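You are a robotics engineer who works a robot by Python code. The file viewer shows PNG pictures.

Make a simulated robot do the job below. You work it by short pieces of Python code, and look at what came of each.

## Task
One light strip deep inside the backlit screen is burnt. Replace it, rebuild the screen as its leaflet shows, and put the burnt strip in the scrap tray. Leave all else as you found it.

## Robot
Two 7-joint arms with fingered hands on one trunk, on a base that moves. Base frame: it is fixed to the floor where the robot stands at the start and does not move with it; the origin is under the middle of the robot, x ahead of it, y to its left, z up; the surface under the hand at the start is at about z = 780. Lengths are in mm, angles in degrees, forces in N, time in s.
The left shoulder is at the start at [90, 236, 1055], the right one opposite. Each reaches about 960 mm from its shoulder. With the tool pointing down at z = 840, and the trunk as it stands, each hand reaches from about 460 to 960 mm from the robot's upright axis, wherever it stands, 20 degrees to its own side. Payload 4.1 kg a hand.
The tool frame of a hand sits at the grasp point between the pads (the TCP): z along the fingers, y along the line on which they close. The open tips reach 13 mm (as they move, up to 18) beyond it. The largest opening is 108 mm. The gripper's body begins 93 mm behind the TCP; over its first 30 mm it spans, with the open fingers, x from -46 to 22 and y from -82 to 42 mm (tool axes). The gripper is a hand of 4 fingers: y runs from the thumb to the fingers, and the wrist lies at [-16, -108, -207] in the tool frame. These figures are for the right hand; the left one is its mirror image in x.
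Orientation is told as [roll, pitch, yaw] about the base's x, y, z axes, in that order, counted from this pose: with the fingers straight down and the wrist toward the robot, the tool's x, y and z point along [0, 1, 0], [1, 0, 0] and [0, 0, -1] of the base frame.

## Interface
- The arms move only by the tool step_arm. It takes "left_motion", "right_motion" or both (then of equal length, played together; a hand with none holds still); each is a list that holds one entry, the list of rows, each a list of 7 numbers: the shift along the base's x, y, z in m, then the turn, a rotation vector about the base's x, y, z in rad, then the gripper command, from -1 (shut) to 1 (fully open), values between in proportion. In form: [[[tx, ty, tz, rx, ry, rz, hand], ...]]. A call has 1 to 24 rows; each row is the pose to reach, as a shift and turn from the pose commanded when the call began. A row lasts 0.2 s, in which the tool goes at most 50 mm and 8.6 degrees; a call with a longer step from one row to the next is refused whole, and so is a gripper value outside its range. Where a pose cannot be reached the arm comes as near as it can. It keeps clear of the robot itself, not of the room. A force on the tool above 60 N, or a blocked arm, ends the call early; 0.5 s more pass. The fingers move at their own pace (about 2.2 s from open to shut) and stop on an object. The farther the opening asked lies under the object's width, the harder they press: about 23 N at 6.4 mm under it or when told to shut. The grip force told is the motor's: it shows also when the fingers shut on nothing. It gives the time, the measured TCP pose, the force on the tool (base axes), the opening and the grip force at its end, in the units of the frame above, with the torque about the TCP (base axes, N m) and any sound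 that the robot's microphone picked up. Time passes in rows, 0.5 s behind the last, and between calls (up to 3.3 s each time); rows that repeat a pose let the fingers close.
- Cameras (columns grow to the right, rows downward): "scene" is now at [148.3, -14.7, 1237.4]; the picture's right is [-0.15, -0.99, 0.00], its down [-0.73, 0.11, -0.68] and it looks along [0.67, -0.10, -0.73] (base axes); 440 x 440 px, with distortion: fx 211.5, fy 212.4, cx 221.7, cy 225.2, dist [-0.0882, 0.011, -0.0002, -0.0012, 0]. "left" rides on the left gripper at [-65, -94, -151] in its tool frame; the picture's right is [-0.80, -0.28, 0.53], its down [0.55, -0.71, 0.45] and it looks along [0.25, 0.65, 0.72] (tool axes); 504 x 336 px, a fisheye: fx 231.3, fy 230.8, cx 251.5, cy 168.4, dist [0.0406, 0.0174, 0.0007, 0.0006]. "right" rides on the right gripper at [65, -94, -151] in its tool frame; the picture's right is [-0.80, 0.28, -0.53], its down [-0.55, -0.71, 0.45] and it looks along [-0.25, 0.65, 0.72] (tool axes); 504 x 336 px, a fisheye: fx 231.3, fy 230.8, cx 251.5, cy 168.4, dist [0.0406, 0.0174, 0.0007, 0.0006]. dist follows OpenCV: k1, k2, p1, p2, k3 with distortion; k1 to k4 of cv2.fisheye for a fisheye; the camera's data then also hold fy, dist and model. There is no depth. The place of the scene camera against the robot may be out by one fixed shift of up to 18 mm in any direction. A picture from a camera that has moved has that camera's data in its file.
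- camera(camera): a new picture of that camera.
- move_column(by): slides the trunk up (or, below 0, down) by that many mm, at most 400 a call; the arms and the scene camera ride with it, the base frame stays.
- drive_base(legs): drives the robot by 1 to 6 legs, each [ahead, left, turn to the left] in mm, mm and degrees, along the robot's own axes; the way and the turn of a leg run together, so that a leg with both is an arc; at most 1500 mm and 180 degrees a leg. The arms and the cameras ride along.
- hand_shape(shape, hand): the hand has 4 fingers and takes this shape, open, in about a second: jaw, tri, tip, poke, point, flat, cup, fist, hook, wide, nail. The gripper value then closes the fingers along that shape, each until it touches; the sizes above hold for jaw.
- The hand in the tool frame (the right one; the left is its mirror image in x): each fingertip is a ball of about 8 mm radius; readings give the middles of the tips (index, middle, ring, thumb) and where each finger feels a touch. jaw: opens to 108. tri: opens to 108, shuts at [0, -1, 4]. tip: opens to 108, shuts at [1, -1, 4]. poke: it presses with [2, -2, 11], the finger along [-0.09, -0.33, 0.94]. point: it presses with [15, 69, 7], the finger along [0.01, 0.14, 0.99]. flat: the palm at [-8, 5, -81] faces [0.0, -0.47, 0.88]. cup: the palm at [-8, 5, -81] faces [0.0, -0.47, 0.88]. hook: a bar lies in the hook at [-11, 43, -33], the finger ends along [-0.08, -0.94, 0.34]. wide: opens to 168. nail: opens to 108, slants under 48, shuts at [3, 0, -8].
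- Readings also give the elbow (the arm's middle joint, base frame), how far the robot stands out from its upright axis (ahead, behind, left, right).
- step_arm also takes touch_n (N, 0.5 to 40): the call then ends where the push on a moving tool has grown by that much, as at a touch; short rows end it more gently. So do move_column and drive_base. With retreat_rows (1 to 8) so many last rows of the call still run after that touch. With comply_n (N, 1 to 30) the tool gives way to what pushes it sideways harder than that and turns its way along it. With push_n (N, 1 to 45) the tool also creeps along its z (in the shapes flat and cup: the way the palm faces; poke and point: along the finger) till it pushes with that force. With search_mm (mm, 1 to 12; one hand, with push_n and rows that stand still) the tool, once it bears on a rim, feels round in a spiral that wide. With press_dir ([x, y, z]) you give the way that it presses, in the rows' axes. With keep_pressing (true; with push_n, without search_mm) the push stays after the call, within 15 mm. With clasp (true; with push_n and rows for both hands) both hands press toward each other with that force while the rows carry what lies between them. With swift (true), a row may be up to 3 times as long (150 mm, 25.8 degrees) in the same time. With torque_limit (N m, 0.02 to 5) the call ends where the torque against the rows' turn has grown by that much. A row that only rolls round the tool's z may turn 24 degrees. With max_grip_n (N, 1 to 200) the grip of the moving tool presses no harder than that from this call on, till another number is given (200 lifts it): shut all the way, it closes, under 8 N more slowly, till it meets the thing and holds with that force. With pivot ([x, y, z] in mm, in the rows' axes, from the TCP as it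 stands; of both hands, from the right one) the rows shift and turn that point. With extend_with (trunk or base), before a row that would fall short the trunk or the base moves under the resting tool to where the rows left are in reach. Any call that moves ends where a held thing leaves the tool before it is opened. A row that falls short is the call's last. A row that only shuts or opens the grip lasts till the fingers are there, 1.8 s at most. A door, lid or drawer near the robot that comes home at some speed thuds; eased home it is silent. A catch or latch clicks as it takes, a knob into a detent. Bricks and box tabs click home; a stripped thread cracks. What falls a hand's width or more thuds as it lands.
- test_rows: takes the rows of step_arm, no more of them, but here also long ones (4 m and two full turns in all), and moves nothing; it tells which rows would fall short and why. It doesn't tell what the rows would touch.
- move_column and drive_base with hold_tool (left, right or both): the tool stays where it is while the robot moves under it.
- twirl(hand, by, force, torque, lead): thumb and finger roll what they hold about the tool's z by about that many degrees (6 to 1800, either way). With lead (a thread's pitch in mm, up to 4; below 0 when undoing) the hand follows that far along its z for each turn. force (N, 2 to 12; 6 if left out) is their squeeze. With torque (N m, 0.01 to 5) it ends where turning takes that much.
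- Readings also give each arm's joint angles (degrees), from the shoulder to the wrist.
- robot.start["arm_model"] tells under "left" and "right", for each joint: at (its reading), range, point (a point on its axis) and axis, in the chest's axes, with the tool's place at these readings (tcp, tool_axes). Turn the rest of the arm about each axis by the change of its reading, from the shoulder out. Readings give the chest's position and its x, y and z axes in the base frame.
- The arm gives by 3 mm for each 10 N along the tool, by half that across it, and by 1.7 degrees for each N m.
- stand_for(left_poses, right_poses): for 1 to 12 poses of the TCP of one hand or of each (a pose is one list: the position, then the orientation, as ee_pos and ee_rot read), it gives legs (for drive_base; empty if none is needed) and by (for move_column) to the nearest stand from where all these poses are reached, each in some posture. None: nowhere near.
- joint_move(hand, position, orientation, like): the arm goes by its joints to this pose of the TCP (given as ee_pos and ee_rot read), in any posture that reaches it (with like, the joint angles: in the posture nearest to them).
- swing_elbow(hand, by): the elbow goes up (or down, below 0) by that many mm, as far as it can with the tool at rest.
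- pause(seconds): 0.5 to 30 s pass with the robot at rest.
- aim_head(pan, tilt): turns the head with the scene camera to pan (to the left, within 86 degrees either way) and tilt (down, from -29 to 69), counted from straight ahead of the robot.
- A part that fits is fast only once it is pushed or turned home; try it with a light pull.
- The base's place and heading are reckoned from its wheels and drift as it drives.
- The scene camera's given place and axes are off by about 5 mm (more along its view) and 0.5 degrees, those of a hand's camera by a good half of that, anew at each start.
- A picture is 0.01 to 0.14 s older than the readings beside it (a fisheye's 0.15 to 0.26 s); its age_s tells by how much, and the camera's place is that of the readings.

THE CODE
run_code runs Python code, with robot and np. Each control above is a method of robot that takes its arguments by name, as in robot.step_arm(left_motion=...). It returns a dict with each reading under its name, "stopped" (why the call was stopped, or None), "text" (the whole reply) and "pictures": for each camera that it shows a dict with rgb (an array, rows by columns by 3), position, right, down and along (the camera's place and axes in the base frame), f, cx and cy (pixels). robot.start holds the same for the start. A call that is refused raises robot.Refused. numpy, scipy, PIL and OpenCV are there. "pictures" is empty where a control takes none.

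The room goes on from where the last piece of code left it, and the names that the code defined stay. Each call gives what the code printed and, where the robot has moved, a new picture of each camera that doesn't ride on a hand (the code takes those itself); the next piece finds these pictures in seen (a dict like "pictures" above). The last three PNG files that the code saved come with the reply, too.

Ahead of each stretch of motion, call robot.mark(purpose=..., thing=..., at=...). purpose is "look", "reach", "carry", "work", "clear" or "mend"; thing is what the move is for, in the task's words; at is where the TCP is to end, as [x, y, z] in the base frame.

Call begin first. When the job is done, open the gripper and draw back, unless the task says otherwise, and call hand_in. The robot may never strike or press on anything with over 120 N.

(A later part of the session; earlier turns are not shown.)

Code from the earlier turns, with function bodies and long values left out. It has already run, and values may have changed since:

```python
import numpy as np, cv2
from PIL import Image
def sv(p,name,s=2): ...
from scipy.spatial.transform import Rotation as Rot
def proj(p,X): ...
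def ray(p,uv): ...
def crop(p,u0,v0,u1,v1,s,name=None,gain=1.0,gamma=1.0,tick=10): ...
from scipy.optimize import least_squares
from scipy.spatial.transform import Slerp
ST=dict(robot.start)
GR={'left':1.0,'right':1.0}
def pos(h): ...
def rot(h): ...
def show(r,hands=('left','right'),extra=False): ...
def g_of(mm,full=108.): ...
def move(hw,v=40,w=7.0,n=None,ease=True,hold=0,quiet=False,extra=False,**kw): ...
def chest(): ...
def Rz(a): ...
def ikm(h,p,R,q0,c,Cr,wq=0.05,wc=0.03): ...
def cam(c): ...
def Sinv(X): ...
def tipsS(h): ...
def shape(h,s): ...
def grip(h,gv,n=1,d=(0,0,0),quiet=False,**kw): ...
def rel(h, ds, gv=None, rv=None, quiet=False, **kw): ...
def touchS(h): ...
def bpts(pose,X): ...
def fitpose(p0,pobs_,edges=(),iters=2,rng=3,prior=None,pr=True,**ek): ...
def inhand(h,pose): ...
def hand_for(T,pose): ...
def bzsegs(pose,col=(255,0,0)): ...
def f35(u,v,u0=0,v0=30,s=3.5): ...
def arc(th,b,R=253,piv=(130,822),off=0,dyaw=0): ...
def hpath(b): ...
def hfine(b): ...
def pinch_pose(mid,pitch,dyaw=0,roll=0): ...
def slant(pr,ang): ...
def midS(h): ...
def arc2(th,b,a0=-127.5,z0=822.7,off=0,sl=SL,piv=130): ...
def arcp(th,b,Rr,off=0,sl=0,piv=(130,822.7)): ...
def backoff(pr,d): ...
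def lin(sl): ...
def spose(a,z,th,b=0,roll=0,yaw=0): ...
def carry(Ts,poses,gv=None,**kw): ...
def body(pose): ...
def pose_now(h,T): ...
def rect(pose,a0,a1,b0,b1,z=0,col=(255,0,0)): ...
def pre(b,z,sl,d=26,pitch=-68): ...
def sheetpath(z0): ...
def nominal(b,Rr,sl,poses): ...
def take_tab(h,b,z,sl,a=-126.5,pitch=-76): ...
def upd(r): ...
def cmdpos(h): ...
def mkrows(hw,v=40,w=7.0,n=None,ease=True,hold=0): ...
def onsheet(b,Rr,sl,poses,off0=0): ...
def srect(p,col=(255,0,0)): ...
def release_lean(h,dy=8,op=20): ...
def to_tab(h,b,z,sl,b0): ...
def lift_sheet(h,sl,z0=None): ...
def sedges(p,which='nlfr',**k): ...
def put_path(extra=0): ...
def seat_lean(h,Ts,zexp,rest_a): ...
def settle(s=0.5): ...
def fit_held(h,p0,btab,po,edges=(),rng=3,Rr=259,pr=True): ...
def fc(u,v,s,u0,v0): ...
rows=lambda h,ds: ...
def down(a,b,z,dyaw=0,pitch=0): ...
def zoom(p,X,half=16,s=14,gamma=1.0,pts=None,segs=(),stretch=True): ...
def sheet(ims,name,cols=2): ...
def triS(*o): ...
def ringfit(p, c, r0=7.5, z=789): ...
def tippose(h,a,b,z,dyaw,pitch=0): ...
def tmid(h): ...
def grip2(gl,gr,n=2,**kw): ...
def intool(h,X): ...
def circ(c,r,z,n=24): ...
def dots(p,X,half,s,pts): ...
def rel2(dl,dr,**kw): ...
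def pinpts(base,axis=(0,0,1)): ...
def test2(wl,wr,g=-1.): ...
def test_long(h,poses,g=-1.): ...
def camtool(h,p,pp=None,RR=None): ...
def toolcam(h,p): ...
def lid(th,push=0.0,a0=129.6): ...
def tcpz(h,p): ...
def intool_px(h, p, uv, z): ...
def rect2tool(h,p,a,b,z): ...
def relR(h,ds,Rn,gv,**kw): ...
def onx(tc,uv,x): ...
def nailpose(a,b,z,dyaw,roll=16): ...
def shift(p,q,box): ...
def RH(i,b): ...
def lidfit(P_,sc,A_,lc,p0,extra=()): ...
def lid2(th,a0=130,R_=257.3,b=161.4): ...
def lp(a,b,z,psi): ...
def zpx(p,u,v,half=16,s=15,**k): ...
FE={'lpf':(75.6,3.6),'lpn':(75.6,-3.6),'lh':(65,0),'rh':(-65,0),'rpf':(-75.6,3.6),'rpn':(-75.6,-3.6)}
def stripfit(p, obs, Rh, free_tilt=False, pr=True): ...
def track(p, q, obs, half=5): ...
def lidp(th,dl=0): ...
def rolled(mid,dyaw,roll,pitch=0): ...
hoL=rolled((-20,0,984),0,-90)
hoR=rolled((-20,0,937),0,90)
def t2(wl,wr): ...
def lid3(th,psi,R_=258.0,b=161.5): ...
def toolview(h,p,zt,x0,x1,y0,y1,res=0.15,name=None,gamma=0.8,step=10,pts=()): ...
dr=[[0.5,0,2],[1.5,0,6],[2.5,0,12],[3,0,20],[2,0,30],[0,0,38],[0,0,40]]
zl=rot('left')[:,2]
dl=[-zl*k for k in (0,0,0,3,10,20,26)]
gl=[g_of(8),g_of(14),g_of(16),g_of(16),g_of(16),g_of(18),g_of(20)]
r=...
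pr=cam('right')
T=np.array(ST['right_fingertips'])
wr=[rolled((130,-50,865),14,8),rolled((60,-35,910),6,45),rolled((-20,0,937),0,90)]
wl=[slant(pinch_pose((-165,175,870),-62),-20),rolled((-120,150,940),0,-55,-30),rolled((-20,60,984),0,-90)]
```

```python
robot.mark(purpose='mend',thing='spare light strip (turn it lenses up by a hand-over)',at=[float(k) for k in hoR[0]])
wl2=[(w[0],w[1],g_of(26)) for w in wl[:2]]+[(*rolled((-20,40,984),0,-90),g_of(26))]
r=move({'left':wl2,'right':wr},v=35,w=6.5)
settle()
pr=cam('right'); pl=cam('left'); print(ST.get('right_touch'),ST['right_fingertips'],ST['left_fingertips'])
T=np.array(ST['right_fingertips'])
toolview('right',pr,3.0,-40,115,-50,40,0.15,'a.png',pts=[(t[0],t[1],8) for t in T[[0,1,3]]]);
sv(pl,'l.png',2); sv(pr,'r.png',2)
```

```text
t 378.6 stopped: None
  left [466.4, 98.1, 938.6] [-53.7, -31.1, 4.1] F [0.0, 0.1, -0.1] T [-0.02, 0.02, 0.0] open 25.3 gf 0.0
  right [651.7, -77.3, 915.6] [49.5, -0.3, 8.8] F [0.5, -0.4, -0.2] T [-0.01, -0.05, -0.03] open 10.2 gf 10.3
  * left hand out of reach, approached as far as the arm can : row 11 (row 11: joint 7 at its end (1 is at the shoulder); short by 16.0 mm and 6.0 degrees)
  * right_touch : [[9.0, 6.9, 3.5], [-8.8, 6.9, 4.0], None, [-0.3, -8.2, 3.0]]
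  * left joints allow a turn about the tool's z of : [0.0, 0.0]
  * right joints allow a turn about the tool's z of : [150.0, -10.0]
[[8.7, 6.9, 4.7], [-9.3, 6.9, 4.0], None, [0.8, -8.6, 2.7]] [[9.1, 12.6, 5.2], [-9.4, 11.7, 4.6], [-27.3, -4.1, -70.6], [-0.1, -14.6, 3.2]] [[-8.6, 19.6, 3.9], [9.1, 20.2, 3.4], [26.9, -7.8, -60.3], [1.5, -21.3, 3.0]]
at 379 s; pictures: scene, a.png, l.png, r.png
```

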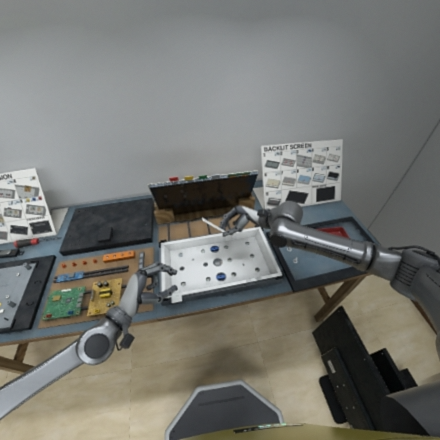

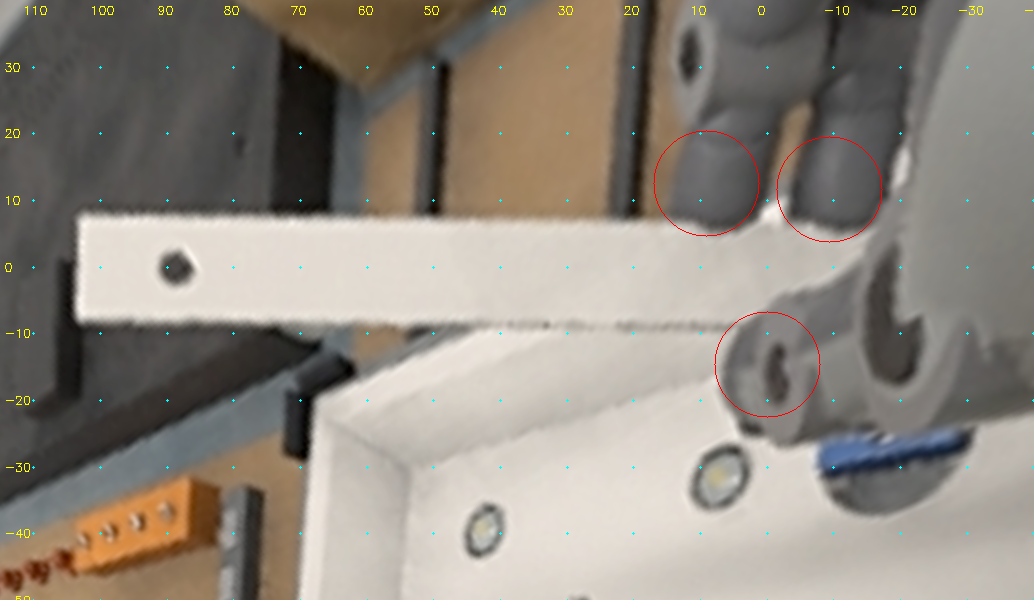

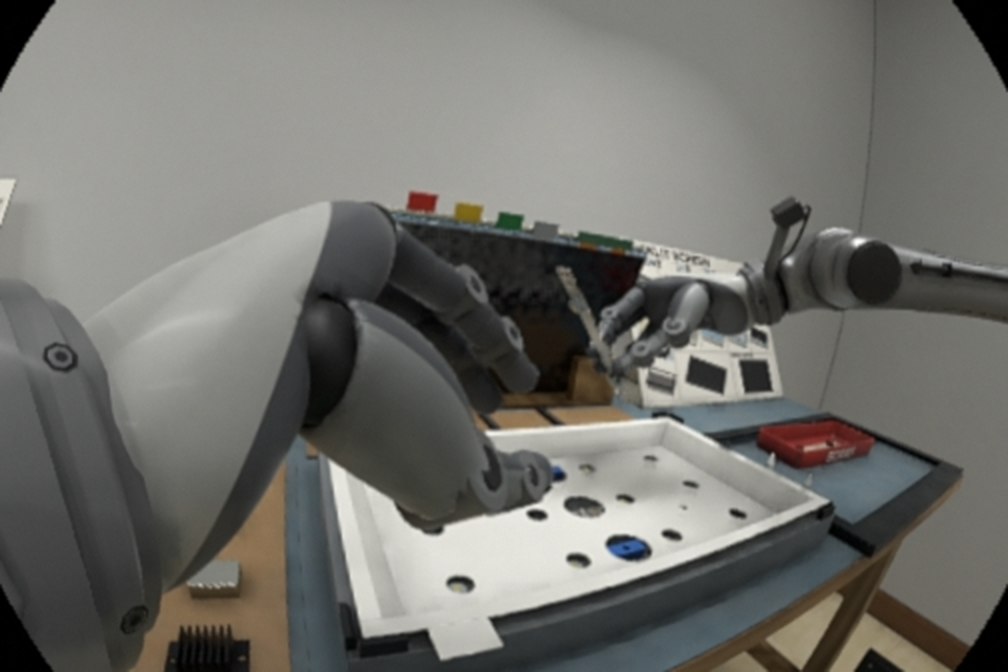

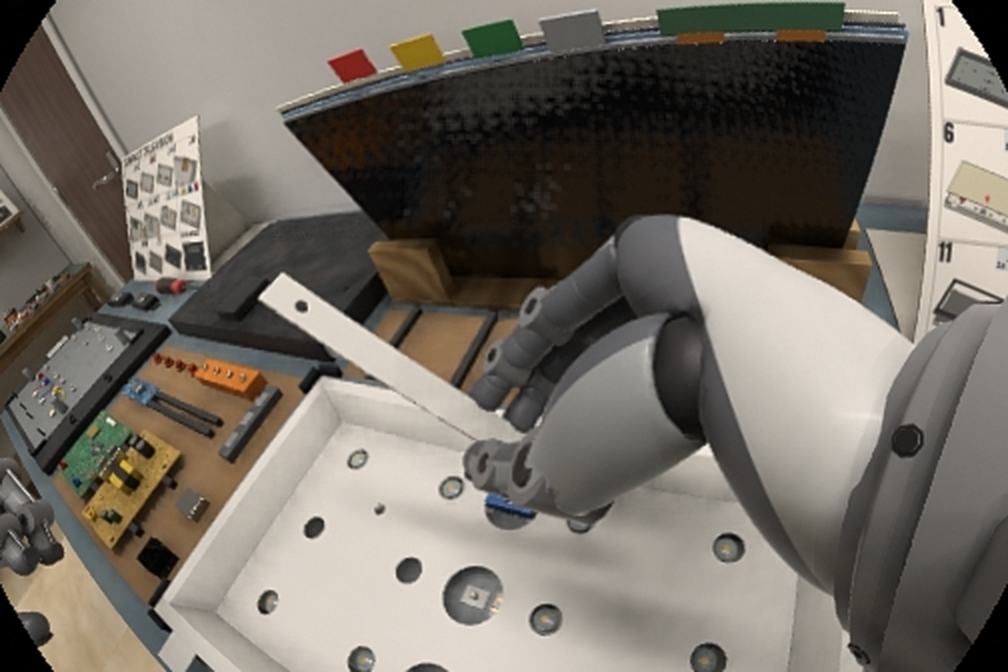

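```python
print(ST['left_joint angles'],ST['right_joint angles'],ST['left_elbow'])
am=robot.start['arm_model']['left']; print([j['range'] for j in am['joints']] if 'joints' in am else am.keys())
print(Sinv(pos('left')))
def full(h,poses):
    rows=[[*map(float,(k[0]-pos(h))/1000),*map(float,Rot.from_matrix(k[1]@rot(h).T).as_rotvec()),0.] for k in poses]
    return robot.test_rows(**{h+'_motion':[rows]})['text']
print(full('left',[rolled((-20,40,984),0,-90)]))
print(full('left',[rolled((-100,150,950),0,-45,0),rolled((-20,40,984),0,-90)]))
print(full('left',[rolled((-80,150,950),0,-20,-10),rolled((-20,40,984),0,-90)]))
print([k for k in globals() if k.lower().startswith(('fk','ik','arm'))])
```

```text
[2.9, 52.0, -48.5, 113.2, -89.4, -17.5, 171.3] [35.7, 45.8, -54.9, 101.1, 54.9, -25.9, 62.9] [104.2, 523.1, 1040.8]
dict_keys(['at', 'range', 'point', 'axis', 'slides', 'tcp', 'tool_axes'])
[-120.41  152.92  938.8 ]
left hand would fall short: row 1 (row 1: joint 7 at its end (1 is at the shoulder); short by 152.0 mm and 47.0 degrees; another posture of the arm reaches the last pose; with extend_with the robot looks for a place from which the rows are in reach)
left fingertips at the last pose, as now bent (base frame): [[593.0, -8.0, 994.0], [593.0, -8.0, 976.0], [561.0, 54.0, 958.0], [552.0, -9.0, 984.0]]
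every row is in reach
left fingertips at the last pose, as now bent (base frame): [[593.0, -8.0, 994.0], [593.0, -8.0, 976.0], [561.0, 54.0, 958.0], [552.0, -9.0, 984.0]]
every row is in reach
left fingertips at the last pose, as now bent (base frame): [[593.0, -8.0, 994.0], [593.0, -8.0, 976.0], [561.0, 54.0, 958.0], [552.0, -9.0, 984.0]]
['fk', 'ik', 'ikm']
at 379 s; pictures: scene
```

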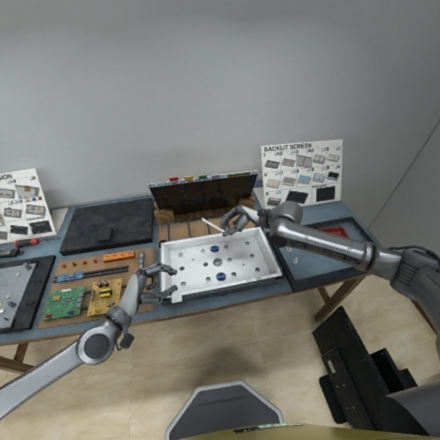

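```python
def trows(hw,**k):
    m=mkrows(hw,**k); n=len(next(iter(m.values()))[0])
    t=robot.test_rows(**m)['text']; return n,[k[:170] for k in t.split('\n') if 'fingertips' not in k]
def simq(h,poses,n=8):
    c,Cr=chest(); q=np.array(ST[h+'_joint angles']); p0,R0=pos(h),rot(h); out=[]
    for p1,R1 in [k[:2] for k in poses]:
        sl=Slerp([0,1],Rot.from_matrix([R0,R1]))
        for t in np.linspace(0,1,n+1)[1:]:
            q,e=ikm(h,p0+(p1-p0)*t,sl(t).as_matrix(),q,c,Cr)
        out.append((q.round(0).tolist(),round(e,1))); p0,R0=p1,R1
    return out
pre_=rolled((-20,40,984),0,-90)
for name,w in {'A':[rolled((-100,150,950),0,-45,0),pre_],'B':[rolled((-90,140,950),0,-50,-5),pre_],'C':[rolled((-70,130,955),0,-50,0),pre_],'D':[rolled((-80,150,950),0,-30,-5),pre_]}.items():
    print(name,simq('left',w))
    print(trows({'left':w,'right':[rolled((15,-18,926),3,70),hoR]},v=35,w=6.5))
```

```text
A [([43.0, 66.0, -89.0, 128.0, -18.0, -37.0, 145.0], np.float64(0.1)), ([13.0, 28.0, -44.0, 97.0, -24.0, 5.0, 142.0], np.float64(0.0))]
(13, ['every row is in reach'])
B [([32.0, 63.0, -78.0, 124.0, -26.0, -32.0, 144.0], np.float64(0.0)), ([13.0, 28.0, -44.0, 97.0, -25.0, 5.0, 144.0], np.float64(0.0))]
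(12, ['every row is in reach'])
C [([40.0, 63.0, -82.0, 123.0, -17.0, -32.0, 145.0], np.float64(0.0)), ([13.0, 28.0, -44.0, 97.0, -23.0, 5.0, 142.0], np.float64(0.0))]
(12, ['every row is in reach'])
D [([50.0, 62.0, -93.0, 133.0, -6.0, -56.0, 129.0], np.float64(0.1)), ([13.0, 28.0, -44.0, 97.0, -24.0, 5.0, 143.0], np.float64(0.0))]
(16, ['every row is in reach'])
at 379 s; pictures: scene
```

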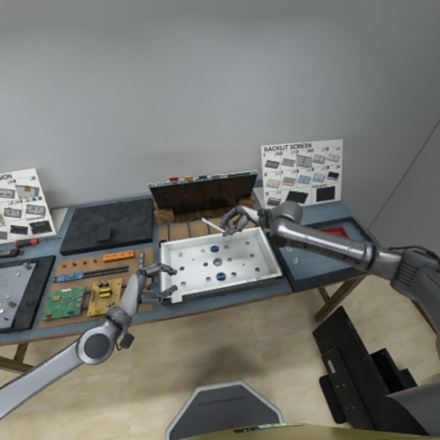

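```python
robot.mark(purpose='mend',thing='spare light strip (turn it lenses up by a hand-over)',at=[float(k) for k in hoR[0]])
r=move({'left':[rolled((-70,130,955),0,-50,0),rolled((-20,32,984),0,-90)],'right':[rolled((15,-18,926),3,70),hoR]},v=35,w=6.5,hold=2)
pr=cam('right'); pl=cam('left'); print(ST.get('right_touch'),ST['right_fingertips'],ST['left_fingertips'],ST['left_joint angles'])
T=np.array(ST['right_fingertips'])
toolview('right',pr,3.0,-40,115,-50,40,0.15,'a.png',pts=[(t[0],t[1],8) for t in T[[0,1,3]]]);
sv(pl,'l.png',2); sv(pr,'r.png',2); print(tipsS('left'),tipsS('right'))
```

```text
t 383.1 stopped: None
  left [573.5, -14.1, 986.6] [-90.1, 0.2, 3.2] F [-0.4, -0.1, 0.1] T [0.01, -0.01, -0.01] open 25.3 gf 0.1
  right [576.7, -52.1, 935.8] [89.8, 0.1, 3.5] F [0.0, 0.1, -0.3] T [0.01, 0.0, -0.01] open 11.6 gf 10.0
  * left_mean force : [0.18, 0.1, 0.25]
  * right_mean force : [-0.1, 0.03, 0.06]
  * right_touch : [[9.1, 7.3, 3.9], [-9.0, 7.0, 3.8], None, [0.4, -9.2, 3.3]]
  * left joints allow a turn about the tool's z of : [340.0, -80.0]
  * right joints allow a turn about the tool's z of : [10.0, -110.0]
[[9.1, 7.3, 3.9], [-9.0, 7.0, 3.8], None, [0.4, -9.2, 3.3]] [[9.1, 12.6, 5.2], [-9.4, 11.7, 4.6], [-27.3, -4.1, -70.6], [-0.1, -14.6, 3.2]] [[-8.6, 19.6, 3.9], [9.1, 20.2, 3.4], [26.9, -7.8, -60.3], [1.5, -21.3, 3.0]] [13.4, 27.6, -44.8, 98.6, -22.3, 3.2, 141.2]
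[[ -0.3  30.5 995.1]
 [  0.3  31.  977.4]
 [-27.6  94.8 959.6]
 [-41.2  31.6 985.2]] [[ -6.4   1.6 944.9]
 [ -7.3   1.  926.4]
 [-23.  -74.3 908.8]
 [-33.6  -0.4 935.7]]
at 383 s; pictures: scene, a.png, l.png, r.png
```

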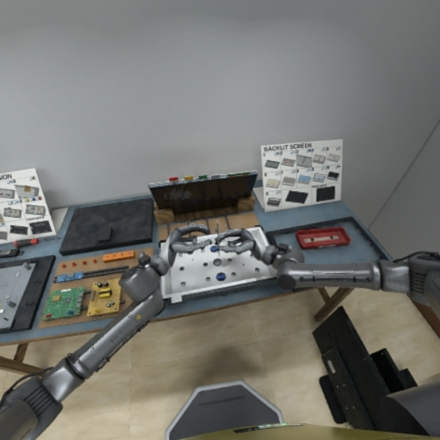

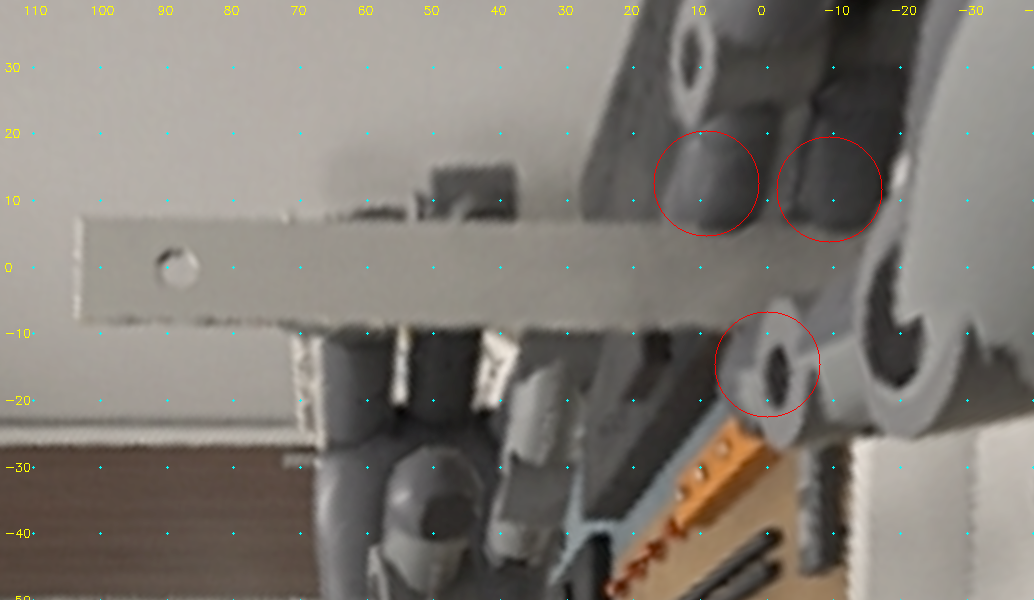

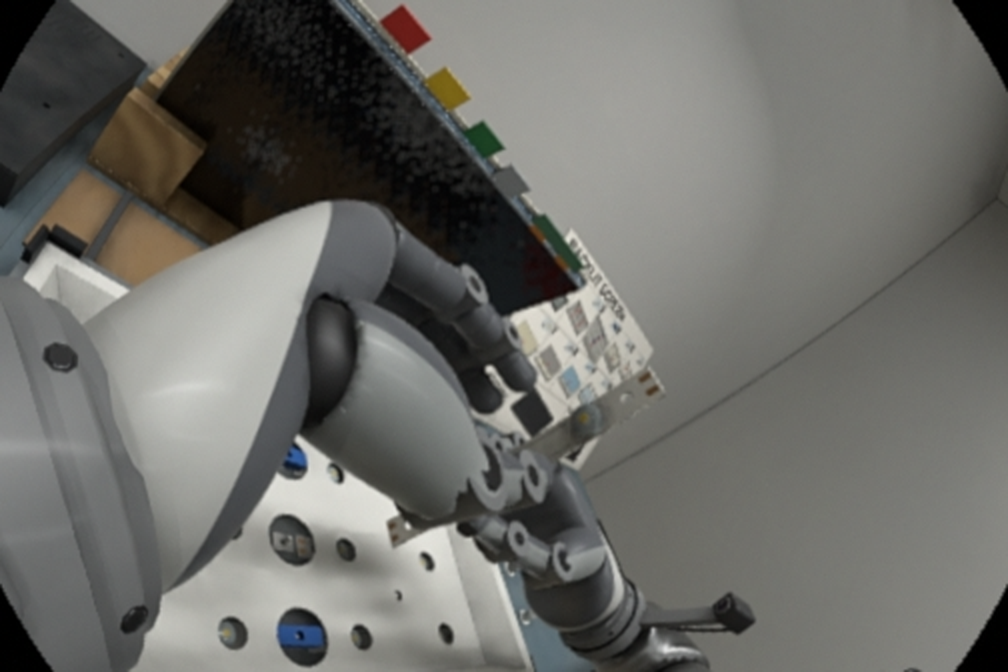

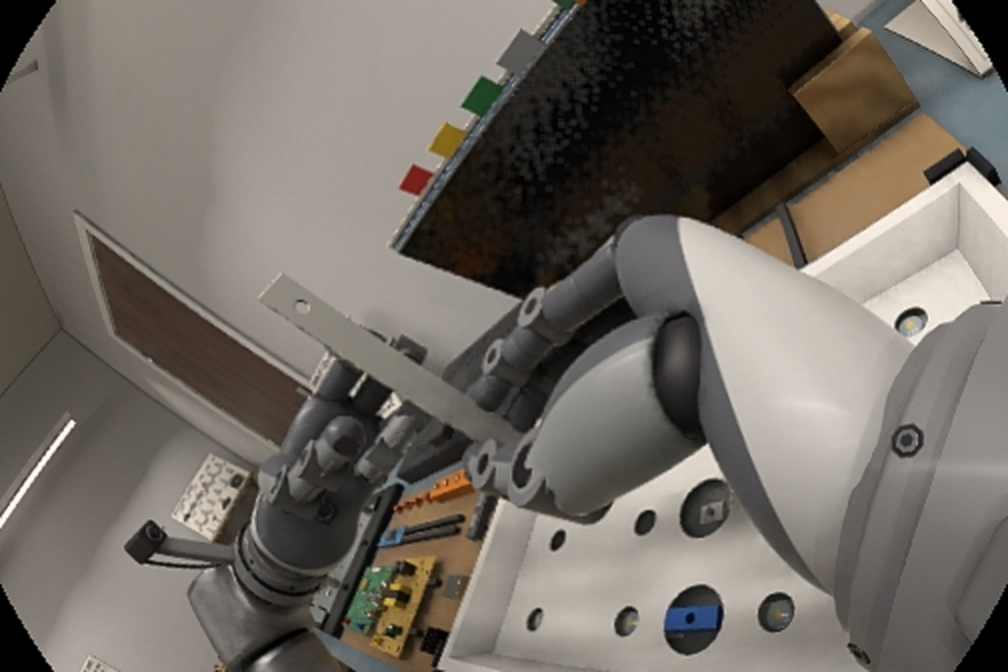

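```python
a=zpx(pl,312,200,24,12); b=zpx(pl,205,262,24,12)
Image.fromarray(np.hstack([a,b])).save('a.png')
# prediction of the strip in the left tool frame
X=lambda x,y,z: pos('right')+rot('right')@np.array([x,y,z])
for k,v in dict(top=(88.5,-0.3,5),bot=(-41.5,-1.5,5)).items(): print(k,intool('left',X(*v)),proj(toolcam('left',pl),intool('left',X(*v))))
```

```text
top [-37.6   0.8  32.9] [309.91 202.17]
bot [92.4 -0.2 33.1] [200.63 264.25]
at 383 s; pictures: a.png
```

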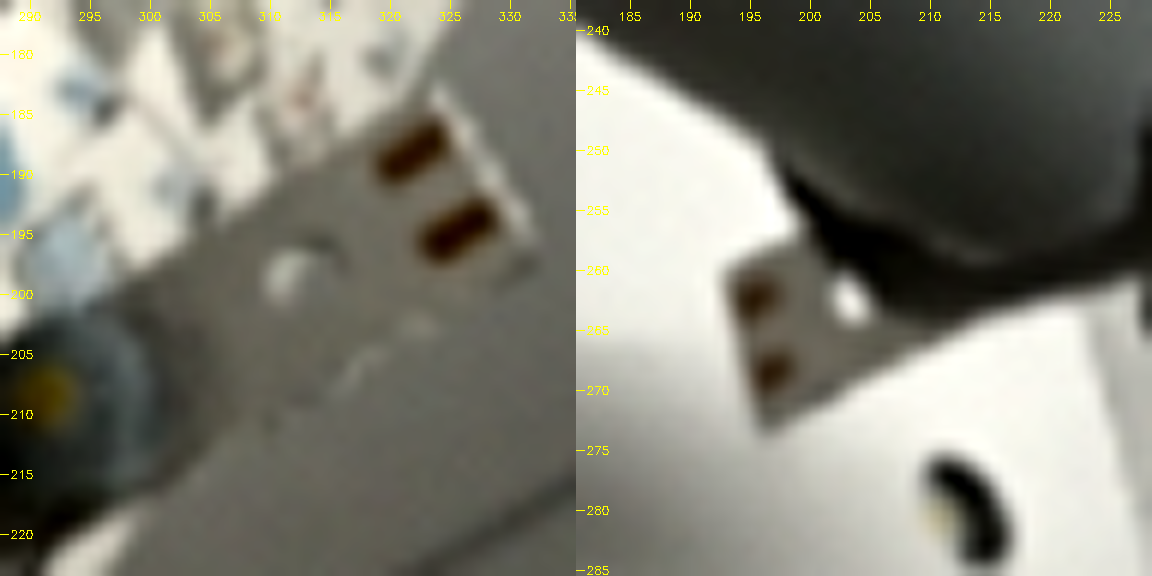

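```python
def sfit(h,p,obs,x0=(25,0,10,0,0),w=(0.02,0.02),pr=True):
    # strip top face in the tool frame: centre, yaw about z, tilt about y ; 'l' = +x end
    tc=toolcam(h,p)
    def pts(x):
        Rs=Rot.from_euler('z',x[3],degrees=True).as_matrix()@Rot.from_euler('y',x[4],degrees=True).as_matrix()
        return lambda k:x[:3]+Rs@np.array([FE[k][0],FE[k][1],0])
    f=lambda x:np.concatenate([proj(tc,pts(x)(k))-np.array(uv) for k,uv in obs.items()]+[[x[3]*w[0],x[4]*w[1]]])
    s_=least_squares(f,np.array(x0,float))
    if pr: print(s_.x.round(2),'rms',np.sqrt(np.mean(s_.fun**2)).round(2),s_.fun.round(1))
    return s_.x
ob={'rpf':(321.83,188.25),'rpn':(325.67,194.83),'rh':(312.5,198.2),'lpf':(195.58,262.25),'lpn':(196.67,268.58)}
sfit('left',pl,ob); sfit('left',pl,ob,w=(0.02,5))
# left fingertips as seen by the right camera
T=np.array(ST['left_fingertips']); tr=toolcam('right',pr); tr['rgb']=pr['rgb']
P_=[intool('right',pos('left')+rot('left')@t) for t in T[[0,1,3]]]; print(P_)
uv=proj(tr,np.array(P_)); print(uv)
im=crop(pr,140,165,220,245,11,gamma=0.6)
for q in (uv-[140,165]+.5)*11: cv2.circle(im,(int(q[0]),int(q[1])),int(11*8*231/200),(255,0,0),1)
Image.fromarray(im).save('a.png')
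```

```text
[22.42 -1.08 27.38  1.11 -3.4 ] rms 0.12 [-0.1 -0.2 -0.1  0.1  0.3  0.2  0.   0.  -0.  -0.   0.  -0.1]
[23.28  1.78 32.91 -0.64 -0.  ] rms 0.22 [-0.3  0.1 -0.3 -0.1  0.6 -0.1 -0.1  0.1 -0.  -0.1 -0.  -0. ]
[array([59.5, 18.6, 33.9]), array([41.8, 19.2, 34.5]), array([ 49.5, -22.3,  35.1])]
[[181.54 173.55]
 [197.73 183.72]
 [169.63 216.28]]
at 383 s; pictures: a.png
```

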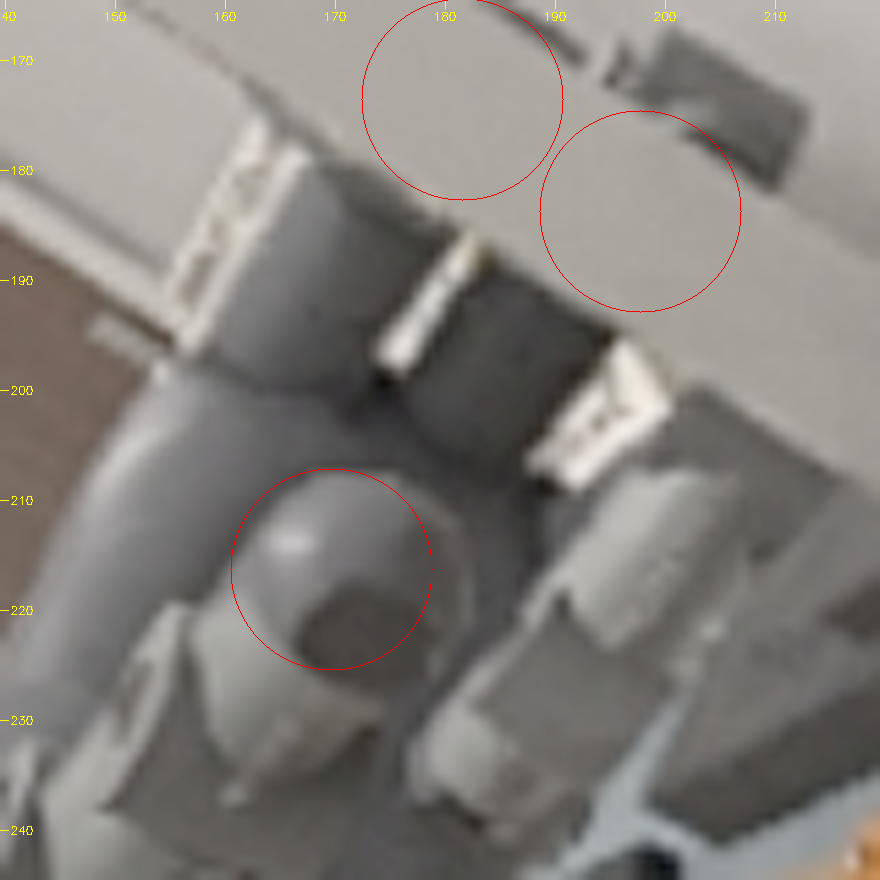

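```python
R=rot('left'); d=R@np.array([0.5,2.5,27.8])
robot.mark(purpose='reach',thing='spare light strip (hand-over)',at=[float(k) for k in pos('left')+d])
lat=R@np.array([0.5,2.5,0]); z=R[:,2]
r=rel('left',[lat*.7+z*5,lat+z*13,lat+z*21,lat+z*26,d,d,d],gv=[g_of(26)]*4+[g_of(22)]*3)
pr=cam('right'); pl=cam('left'); print(ST.get('right_touch'),ST.get('left_touch'),ST['right_fingertips'],ST['left_fingertips'],ST['right_mean force'])
T=np.array(ST['left_fingertips'])
a=toolview('left',pl,5.0,-65,115,-40,40,0.18,pts=[(t[0],t[1],8) for t in T[[0,1,3]]]);
b=toolview('right',pr,3.0,-65,115,-40,40,0.18);
Image.fromarray(np.vstack([a,b])).save('a.png')
for k,v in dict(top=(88.5,-0.3,5),bot=(-41.5,-1.5,5)).items(): print(k,intool('left',X(*v)),proj(toolcam('left',pl),intool('left',X(*v))))
u1=proj(toolcam('left',pl),np.array([-48.,-1,5])); u2=proj(toolcam('left',pl),np.array([95.,-1,5])); print(u1,u2)
Image.fromarray(np.hstack([zpx(pl,u1[0],u1[1],24,12),zpx(pl,u2[0],u2[1],24,12)])).save('b.png')
```

```text
t 385.0 stopped: None
  left [577.0, -39.9, 985.2] [-90.1, 0.2, 3.2] F [0.2, -0.9, 0.2] T [0.02, 0.0, 0.0] open 22.8 gf 0.0
  * left_mean force : [-0.26, 0.06, -0.42]
  * right_mean force : [0.1, -0.24, 0.02]
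  * right_touch : [[9.2, 7.4, 4.0], [-8.8, 6.5, 4.0], None, [0.4, -9.0, 2.6]]
  * left joints allow a turn about the tool's z of : [340.0, -80.0]
[[ -0.    4.5 994.8]
 [ -0.2   4.5 976. ]
 [-25.6  68.8 958.2]
 [-37.4   5.9 984.7]]
[[9.2, 7.4, 4.0], [-8.8, 6.5, 4.0], None, [0.4, -9.0, 2.6]] None [[9.1, 12.6, 5.2], [-9.4, 11.7, 4.6], [-27.3, -4.1, -70.6], [-0.1, -14.6, 3.2]] [[-9.7, 17.9, 4.0], [9.1, 17.8, 4.0], [26.9, -7.8, -60.3], [0.6, -19.4, 2.7]] [0.1, -0.24, 0.02]
top [-39.   -1.    6.7] [301.21 191.81]
bot [91. -2.  7.] [183.38 261.18]
[310.4  184.69] [179.01 261.32]
at 385 s; pictures: scene, a.png, b.png
```

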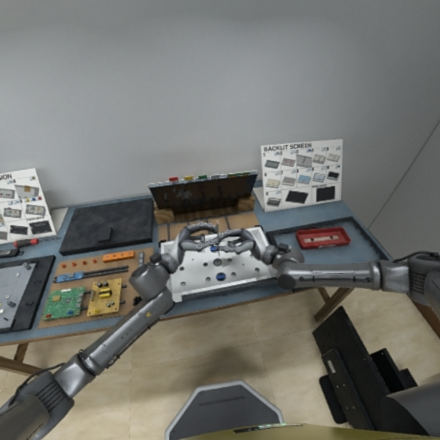

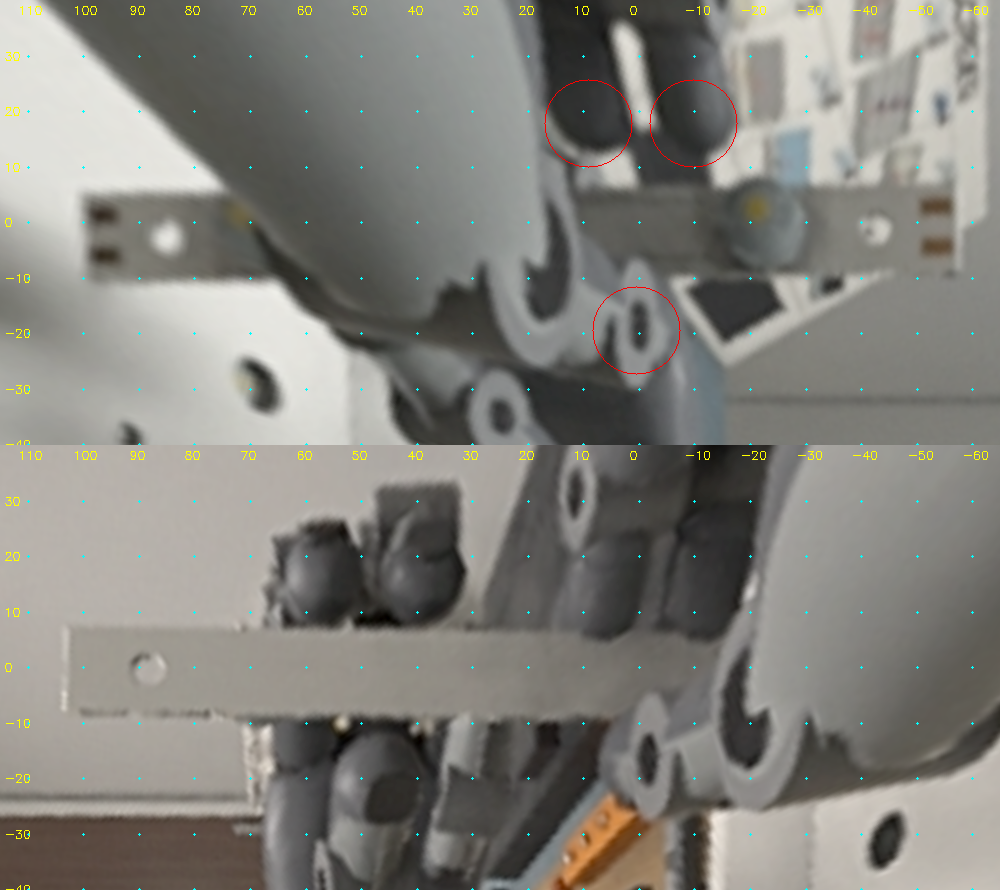

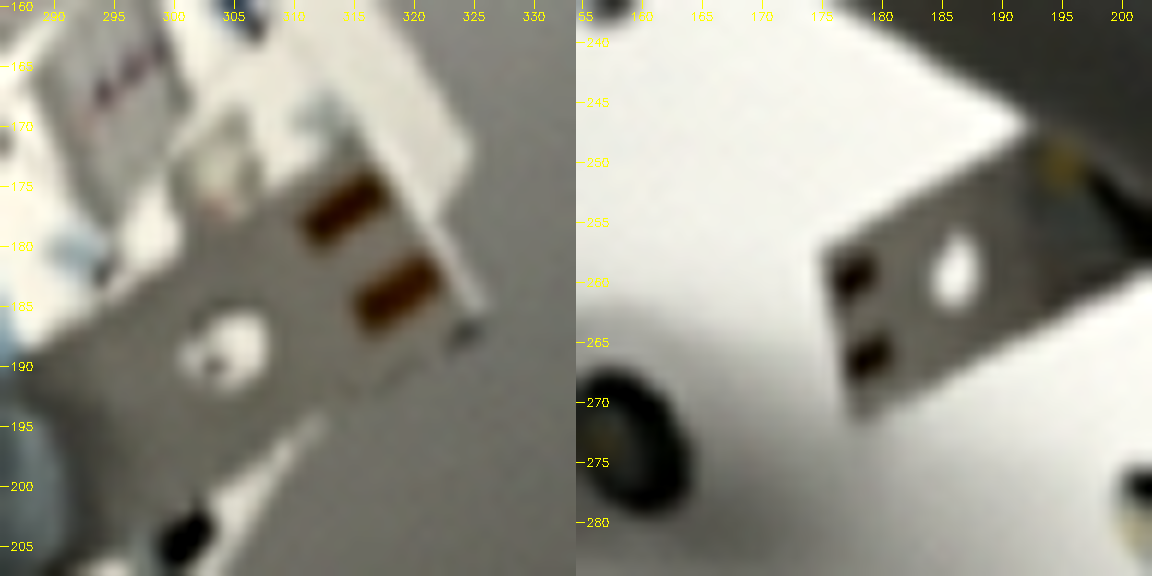

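```python
ob={'rpf':(314.25,176.83),'rpn':(318.67,184.08),'rh':(304.25,188.8),'lpf':(177.58,259.5),'lpn':(179.0,266.33),'lh':(186.08,259.0)}
sfit('left',pl,ob,w=(0.02,5))
z=rot('left')[:,2]; d=z*2.0
robot.mark(purpose='reach',thing='spare light strip (hand-over)',at=[float(k) for k in pos('left')+d])
r=upd(robot.step_arm(left_motion=[[[*[float(k)/1000 for k in d],0,0,0,g_of(22)],[*[float(k)/1000 for k in d],0,0,0,g_of(22)],[*[float(k)/1000 for k in d],0,0,0,-1.],[*[float(k)/1000 for k in d],0,0,0,-1.],[*[float(k)/1000 for k in d],0,0,0,-1.]]],max_grip_n=10)); GR['left']=-1.; show(r)
pr=cam('right'); pl=cam('left'); print(ST['right_fingertips'],ST['left_fingertips'])
T=np.array(ST['left_fingertips'])
a=toolview('left',pl,5.0,-65,115,-40,40,0.18,pts=[(t[0],t[1],8) for t in T[[0,1,3]]]);
b=toolview('right',pr,3.0,-65,115,-40,40,0.18);
Image.fromarray(np.vstack([a,b])).save('a.png')
```

```text
[22.34 -0.5   6.79 -0.57 -0.  ] rms 0.29 [-0.1  0.4 -0.3  0.1  0.4 -0.6  0.4  0.1 -0.1 -0.1 -0.5 -0.  -0.  -0. ]
t 387.6 stopped: stopped in row 5 (left hand): the held thing left the tool; the commanded pose is now the measured one
  left [577.7, -43.4, 986.1] [-90.1, 0.2, 3.2] F [0.3, 0.7, 0.6] T [0.02, 0.01, -0.01] open 8.8 gf 10.2
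  right [576.8, -51.9, 935.7] [89.8, 0.1, 3.5] F [-1.4, 0.5, -1.3] T [0.02, -0.06, 0.03] open 12.1 gf 9.8
  * left_mean force : [0.37, 0.25, 0.0]
  * left_touch : [None, [3.8, 2.8, 9.4], None, None]
  * right_mean force : [-0.24, -0.32, -0.17]
  * right_touch : [[7.4, 5.1, 3.2], [-9.6, 6.8, 3.8], None, [-0.2, -10.6, 2.7]]
  * left joints allow a turn about the tool's z of : [340.0, -80.0]
  * stopped in row 5 (left hand) : the held thing left the tool; the commanded pose is now the measured one
[[9.2, 11.4, 4.1], [-9.6, 12.1, 4.0], [-27.3, -4.1, -70.6], [-0.5, -15.5, 2.6]] [[-7.8, 6.6, 3.8], [9.3, 6.7, 1.2], [26.8, -6.2, -69.7], [-2.2, -3.9, 0.3]]
at 388 s; pictures: scene, a.png
```

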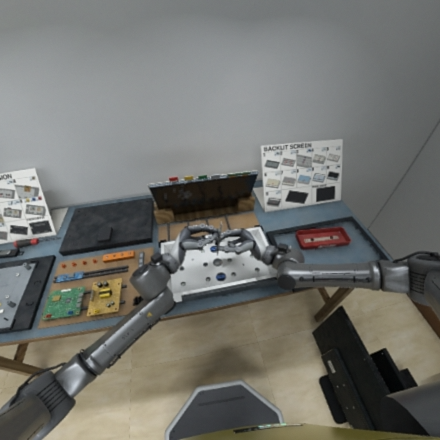

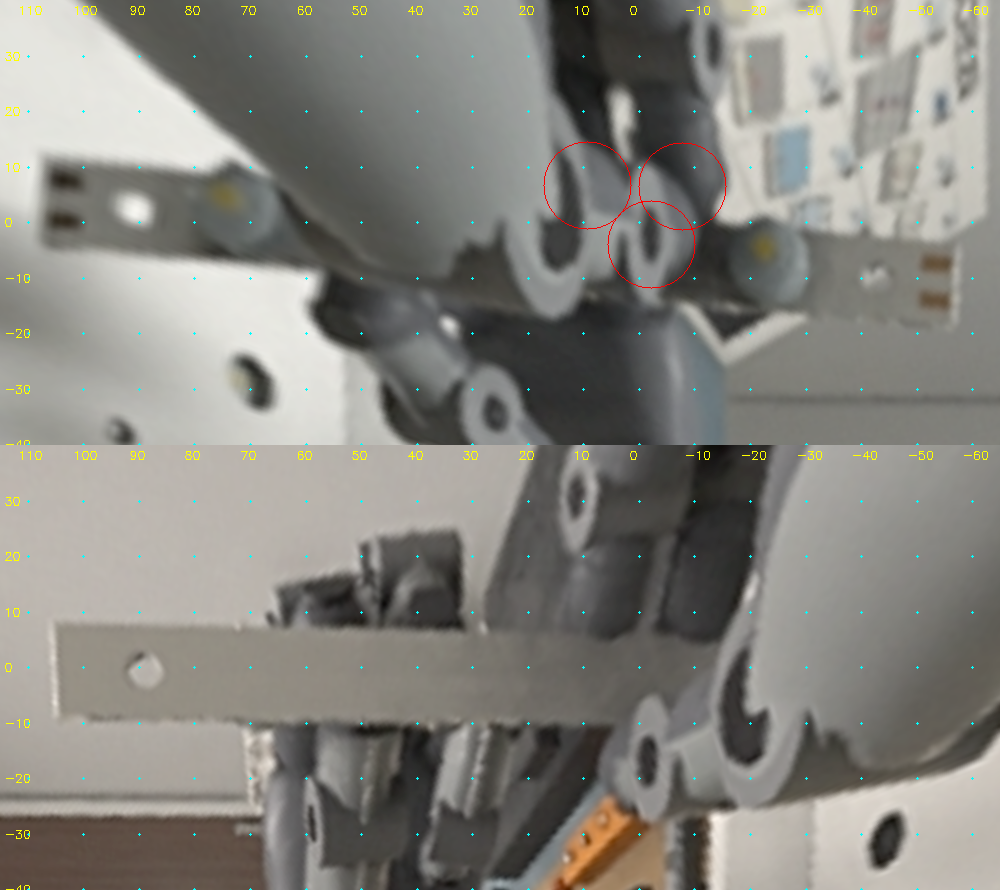

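```python
robot.mark(purpose='mend',thing='spare light strip (hand-over)',at=[float(k) for k in pos('left')])
r=grip('left',g_of(23),n=3)
pr=cam('right'); pl=cam('left'); print(ST['right_fingertips'],ST['left_fingertips'],ST['right_opening'])
T=np.array(ST['left_fingertips'])
a=toolview('left',pl,5.0,-65,115,-40,40,0.18,pts=[(t[0],t[1],8) for t in T[[0,1,3]]]);
b=toolview('right',pr,3.0,-65,115,-40,40,0.18);
Image.fromarray(np.vstack([a,b])).save('a.png')
u1=proj(toolcam('left',pl),np.array([-48.,-10,5])); u2=proj(toolcam('left',pl),np.array([97.,3,5])); print(u1.astype(int)-24,u2.astype(int)-24)
Image.fromarray(np.hstack([zpx(pl,u1[0],u1[1],24,12),zpx(pl,u2[0],u2[1],24,12)])).save('b.png')
```

```text
t 389.3 stopped: None
  left [577.5, -43.4, 986.1] [-90.1, 0.2, 3.2] F [-0.6, 0.2, 0.2] T [0.01, 0.01, -0.02] open 23.3 gf 0.1
  * left_mean force : [0.21, -0.13, 0.16]
  * right_mean force : [-0.14, -0.05, 0.03]
  * right_touch : [[10.0, 6.9, 2.4], [-8.7, 7.4, 4.1], None, [0.5, -8.6, 3.0]]
  * left joints allow a turn about the tool's z of : [340.0, -80.0]
[[  0.8   1.4 996.4]
 [  1.    0.7 977.1]
 [-26.   65.  958.3]
 [-37.8   1.5 985. ]]
[[10.0, 12.6, 4.1], [-9.6, 12.1, 4.0], [-27.3, -4.1, -70.6], [-0.1, -15.2, 3.0]] [[-10.4, 18.4, 3.6], [8.9, 18.7, 4.2], [27.7, -8.5, -60.0], [1.2, -20.1, 3.6]] 12.2
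[291 169] [153 234]
at 389 s; pictures: scene, a.png, b.png
```

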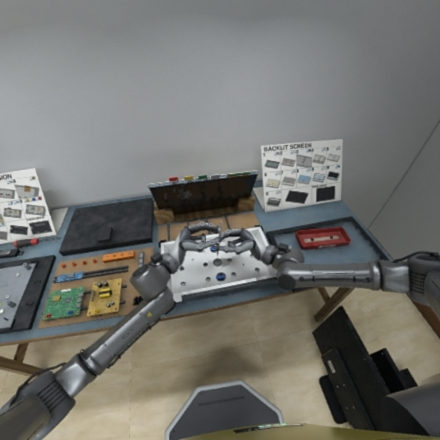

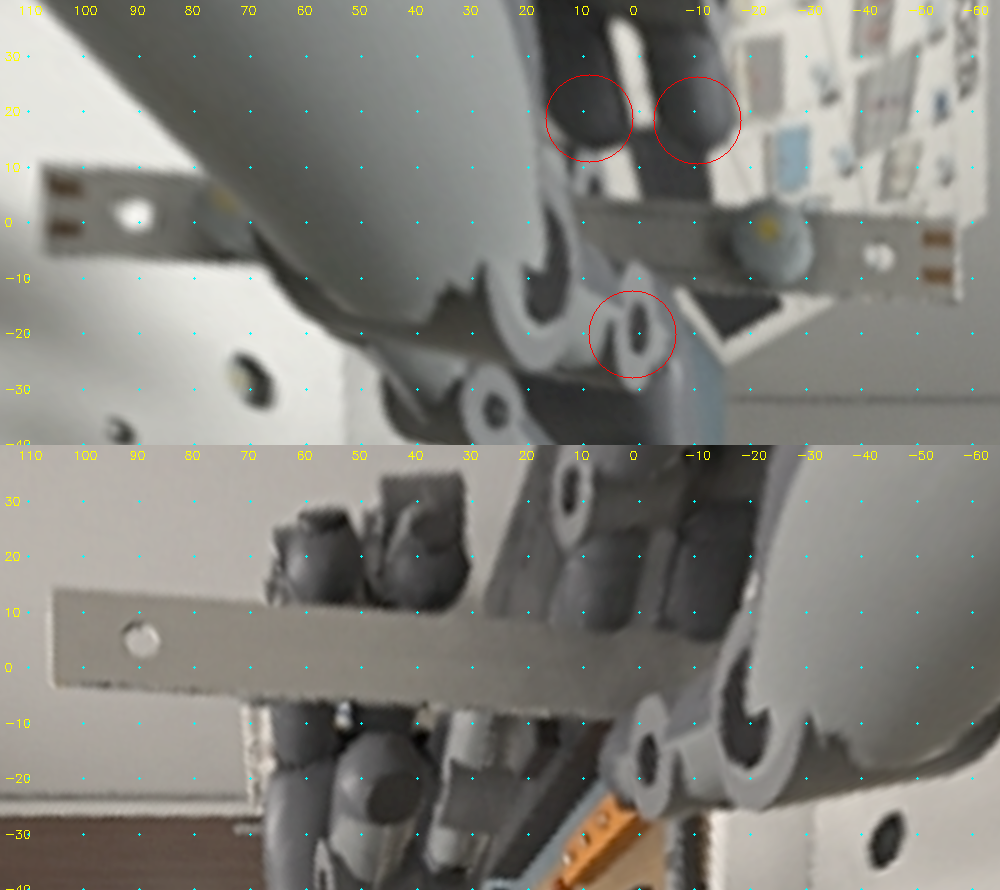

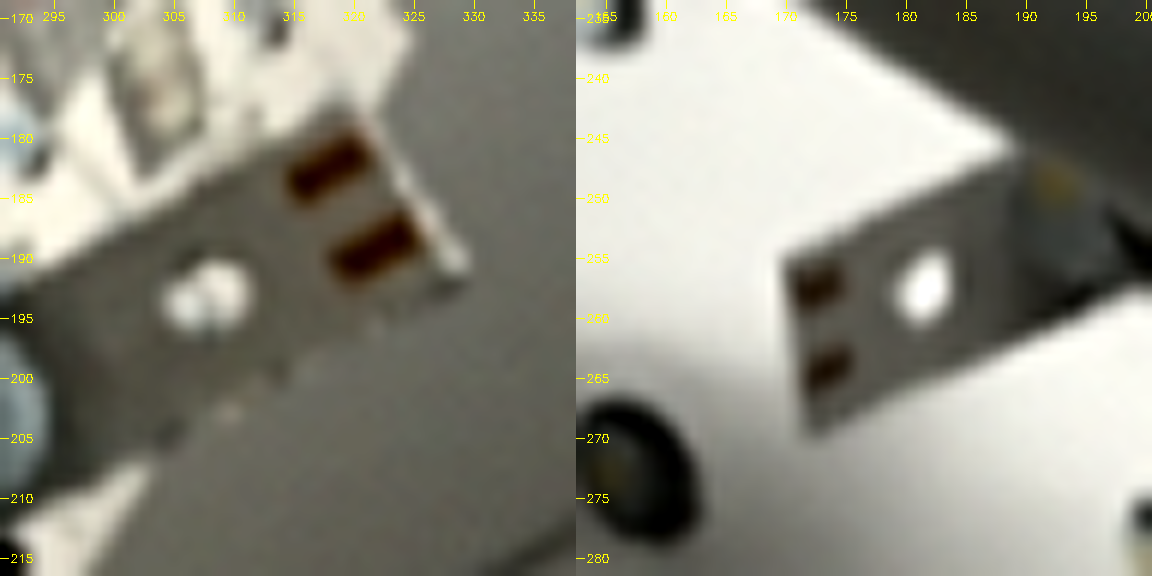

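```python
ob={'rpf':(317.75,182.67),'rpn':(321.58,189.17),'rh':(307.75,193.3),'lpf':(172.58,257.42),'lpn':(173.42,264.42),'lh':(181.5,257.42)}
x=sfit('left',pl,ob,w=(0.02,0.02)); x=sfit('left',pl,ob,x0=x,w=(1,0.02))
# top hole seen by both cameras
tr=toolcam('right',pr); uv=proj(tr,np.array([89.7,4.8,3.0])); v=ray(tr,uv)[0]; o=tr['position']
oL=rot('left').T@(pos('right')+rot('right')@o-pos('left')); vL=rot('left').T@rot('right')@v
tl=toolcam('left',pl); v2=ray(tl,np.array([307.75,193.3]))[0]; o2=tl['position']
A=np.c_[vL,-v2]; t=np.linalg.lstsq(A,o2-oL,rcond=None)[0]; print(oL+t[0]*vL,o2+t[1]*v2)
print('right pinch in left frame',intool('left',X(0.4,-0.9,3.1)))
```

```text
[22.35 -0.95  6.96  0.22  5.44] rms 0.24 [-0.1  0.   0.1  0.5  0.1 -0.5  0.2  0.2  0.2 -0.  -0.4 -0.1  0.   0.1]
[22.37 -0.73  7.36  0.03  5.78] rms 0.24 [-0.2  0.1  0.   0.5  0.1 -0.6  0.2  0.2  0.2 -0.  -0.4 -0.1  0.   0.1]
[-37.95  -1.16  13.  ] [-42.03  -1.31  13.6 ]
right pinch in left frame [50.  -1.7  5.3]
at 389 s; pictures: none, as the robot has not moved
```

```python
R=rot('left'); Rn=R@Rot.from_euler('y',5.5,degrees=True).as_matrix()
c0=np.array([0,-0.8,3.6]); d=R@(c0+[0,0,6.5])-Rn@c0
robot.mark(purpose='mend',thing='spare light strip (hand-over)',at=[float(k) for k in pos('left')+d])
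r=relR('left',[d*.4,d*.8,d,d,d],Rn,g_of(22))
pr=cam('right'); pl=cam('left'); print(ST['right_fingertips'],ST['left_fingertips'],ST['right_opening'])
T=np.array(ST['left_fingertips'])
a=toolview('left',pl,2.75,-65,115,-40,40,0.18,pts=[(t[0],t[1],8) for t in T[[0,1,3]]]);
b=toolview('right',pr,3.0,-65,115,-40,40,0.18);
Image.fromarray(np.vstack([a,b])).save('a.png')
u1=proj(toolcam('left',pl),np.array([-48.,-1,3])); u2=proj(toolcam('left',pl),np.array([93.,-1,3])); print(u1.astype(int)-24,u2.astype(int)-24)
Image.fromarray(np.hstack([zpx(pl,u1[0],u1[1],24,12),zpx(pl,u2[0],u2[1],24,12)])).save('b.png')
print('right pinch in left frame',intool('left',X(0.4,-0.9,3.7)))
```

```text
t 390.8 stopped: None
  left [576.6, -48.3, 985.6] [-84.6, -0.1, 3.4] F [0.9, 0.2, 0.4] T [0.02, 0.02, -0.02] open 22.8 gf 0.0
  * left_mean force : [-0.2, -0.23, -0.09]
  * right_mean force : [0.09, -0.07, -0.02]
  * right_touch : [[9.8, 7.0, 2.4], [-9.2, 7.0, 3.3], None, [0.5, -9.4, 3.3]]
  * left joints allow a turn about the tool's z of : [360.0, -180.0]
[[ -0.5  -4.4 995.6]
 [ -0.1  -3.2 976.4]
 [-27.3  62.5 963.7]
 [-38.3  -2.9 985.2]]
[[10.0, 12.6, 4.1], [-9.6, 12.1, 4.0], [-27.3, -4.1, -70.6], [-0.1, -15.2, 3.0]] [[-10.4, 18.4, 3.6], [8.9, 18.7, 4.2], [27.7, -8.5, -60.0], [0.1, -19.5, 3.1]] 11.7
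[285 159] [154 236]
right pinch in left frame [49.3 -0.9  4.5]
at 391 s; pictures: scene, a.png, b.png
```

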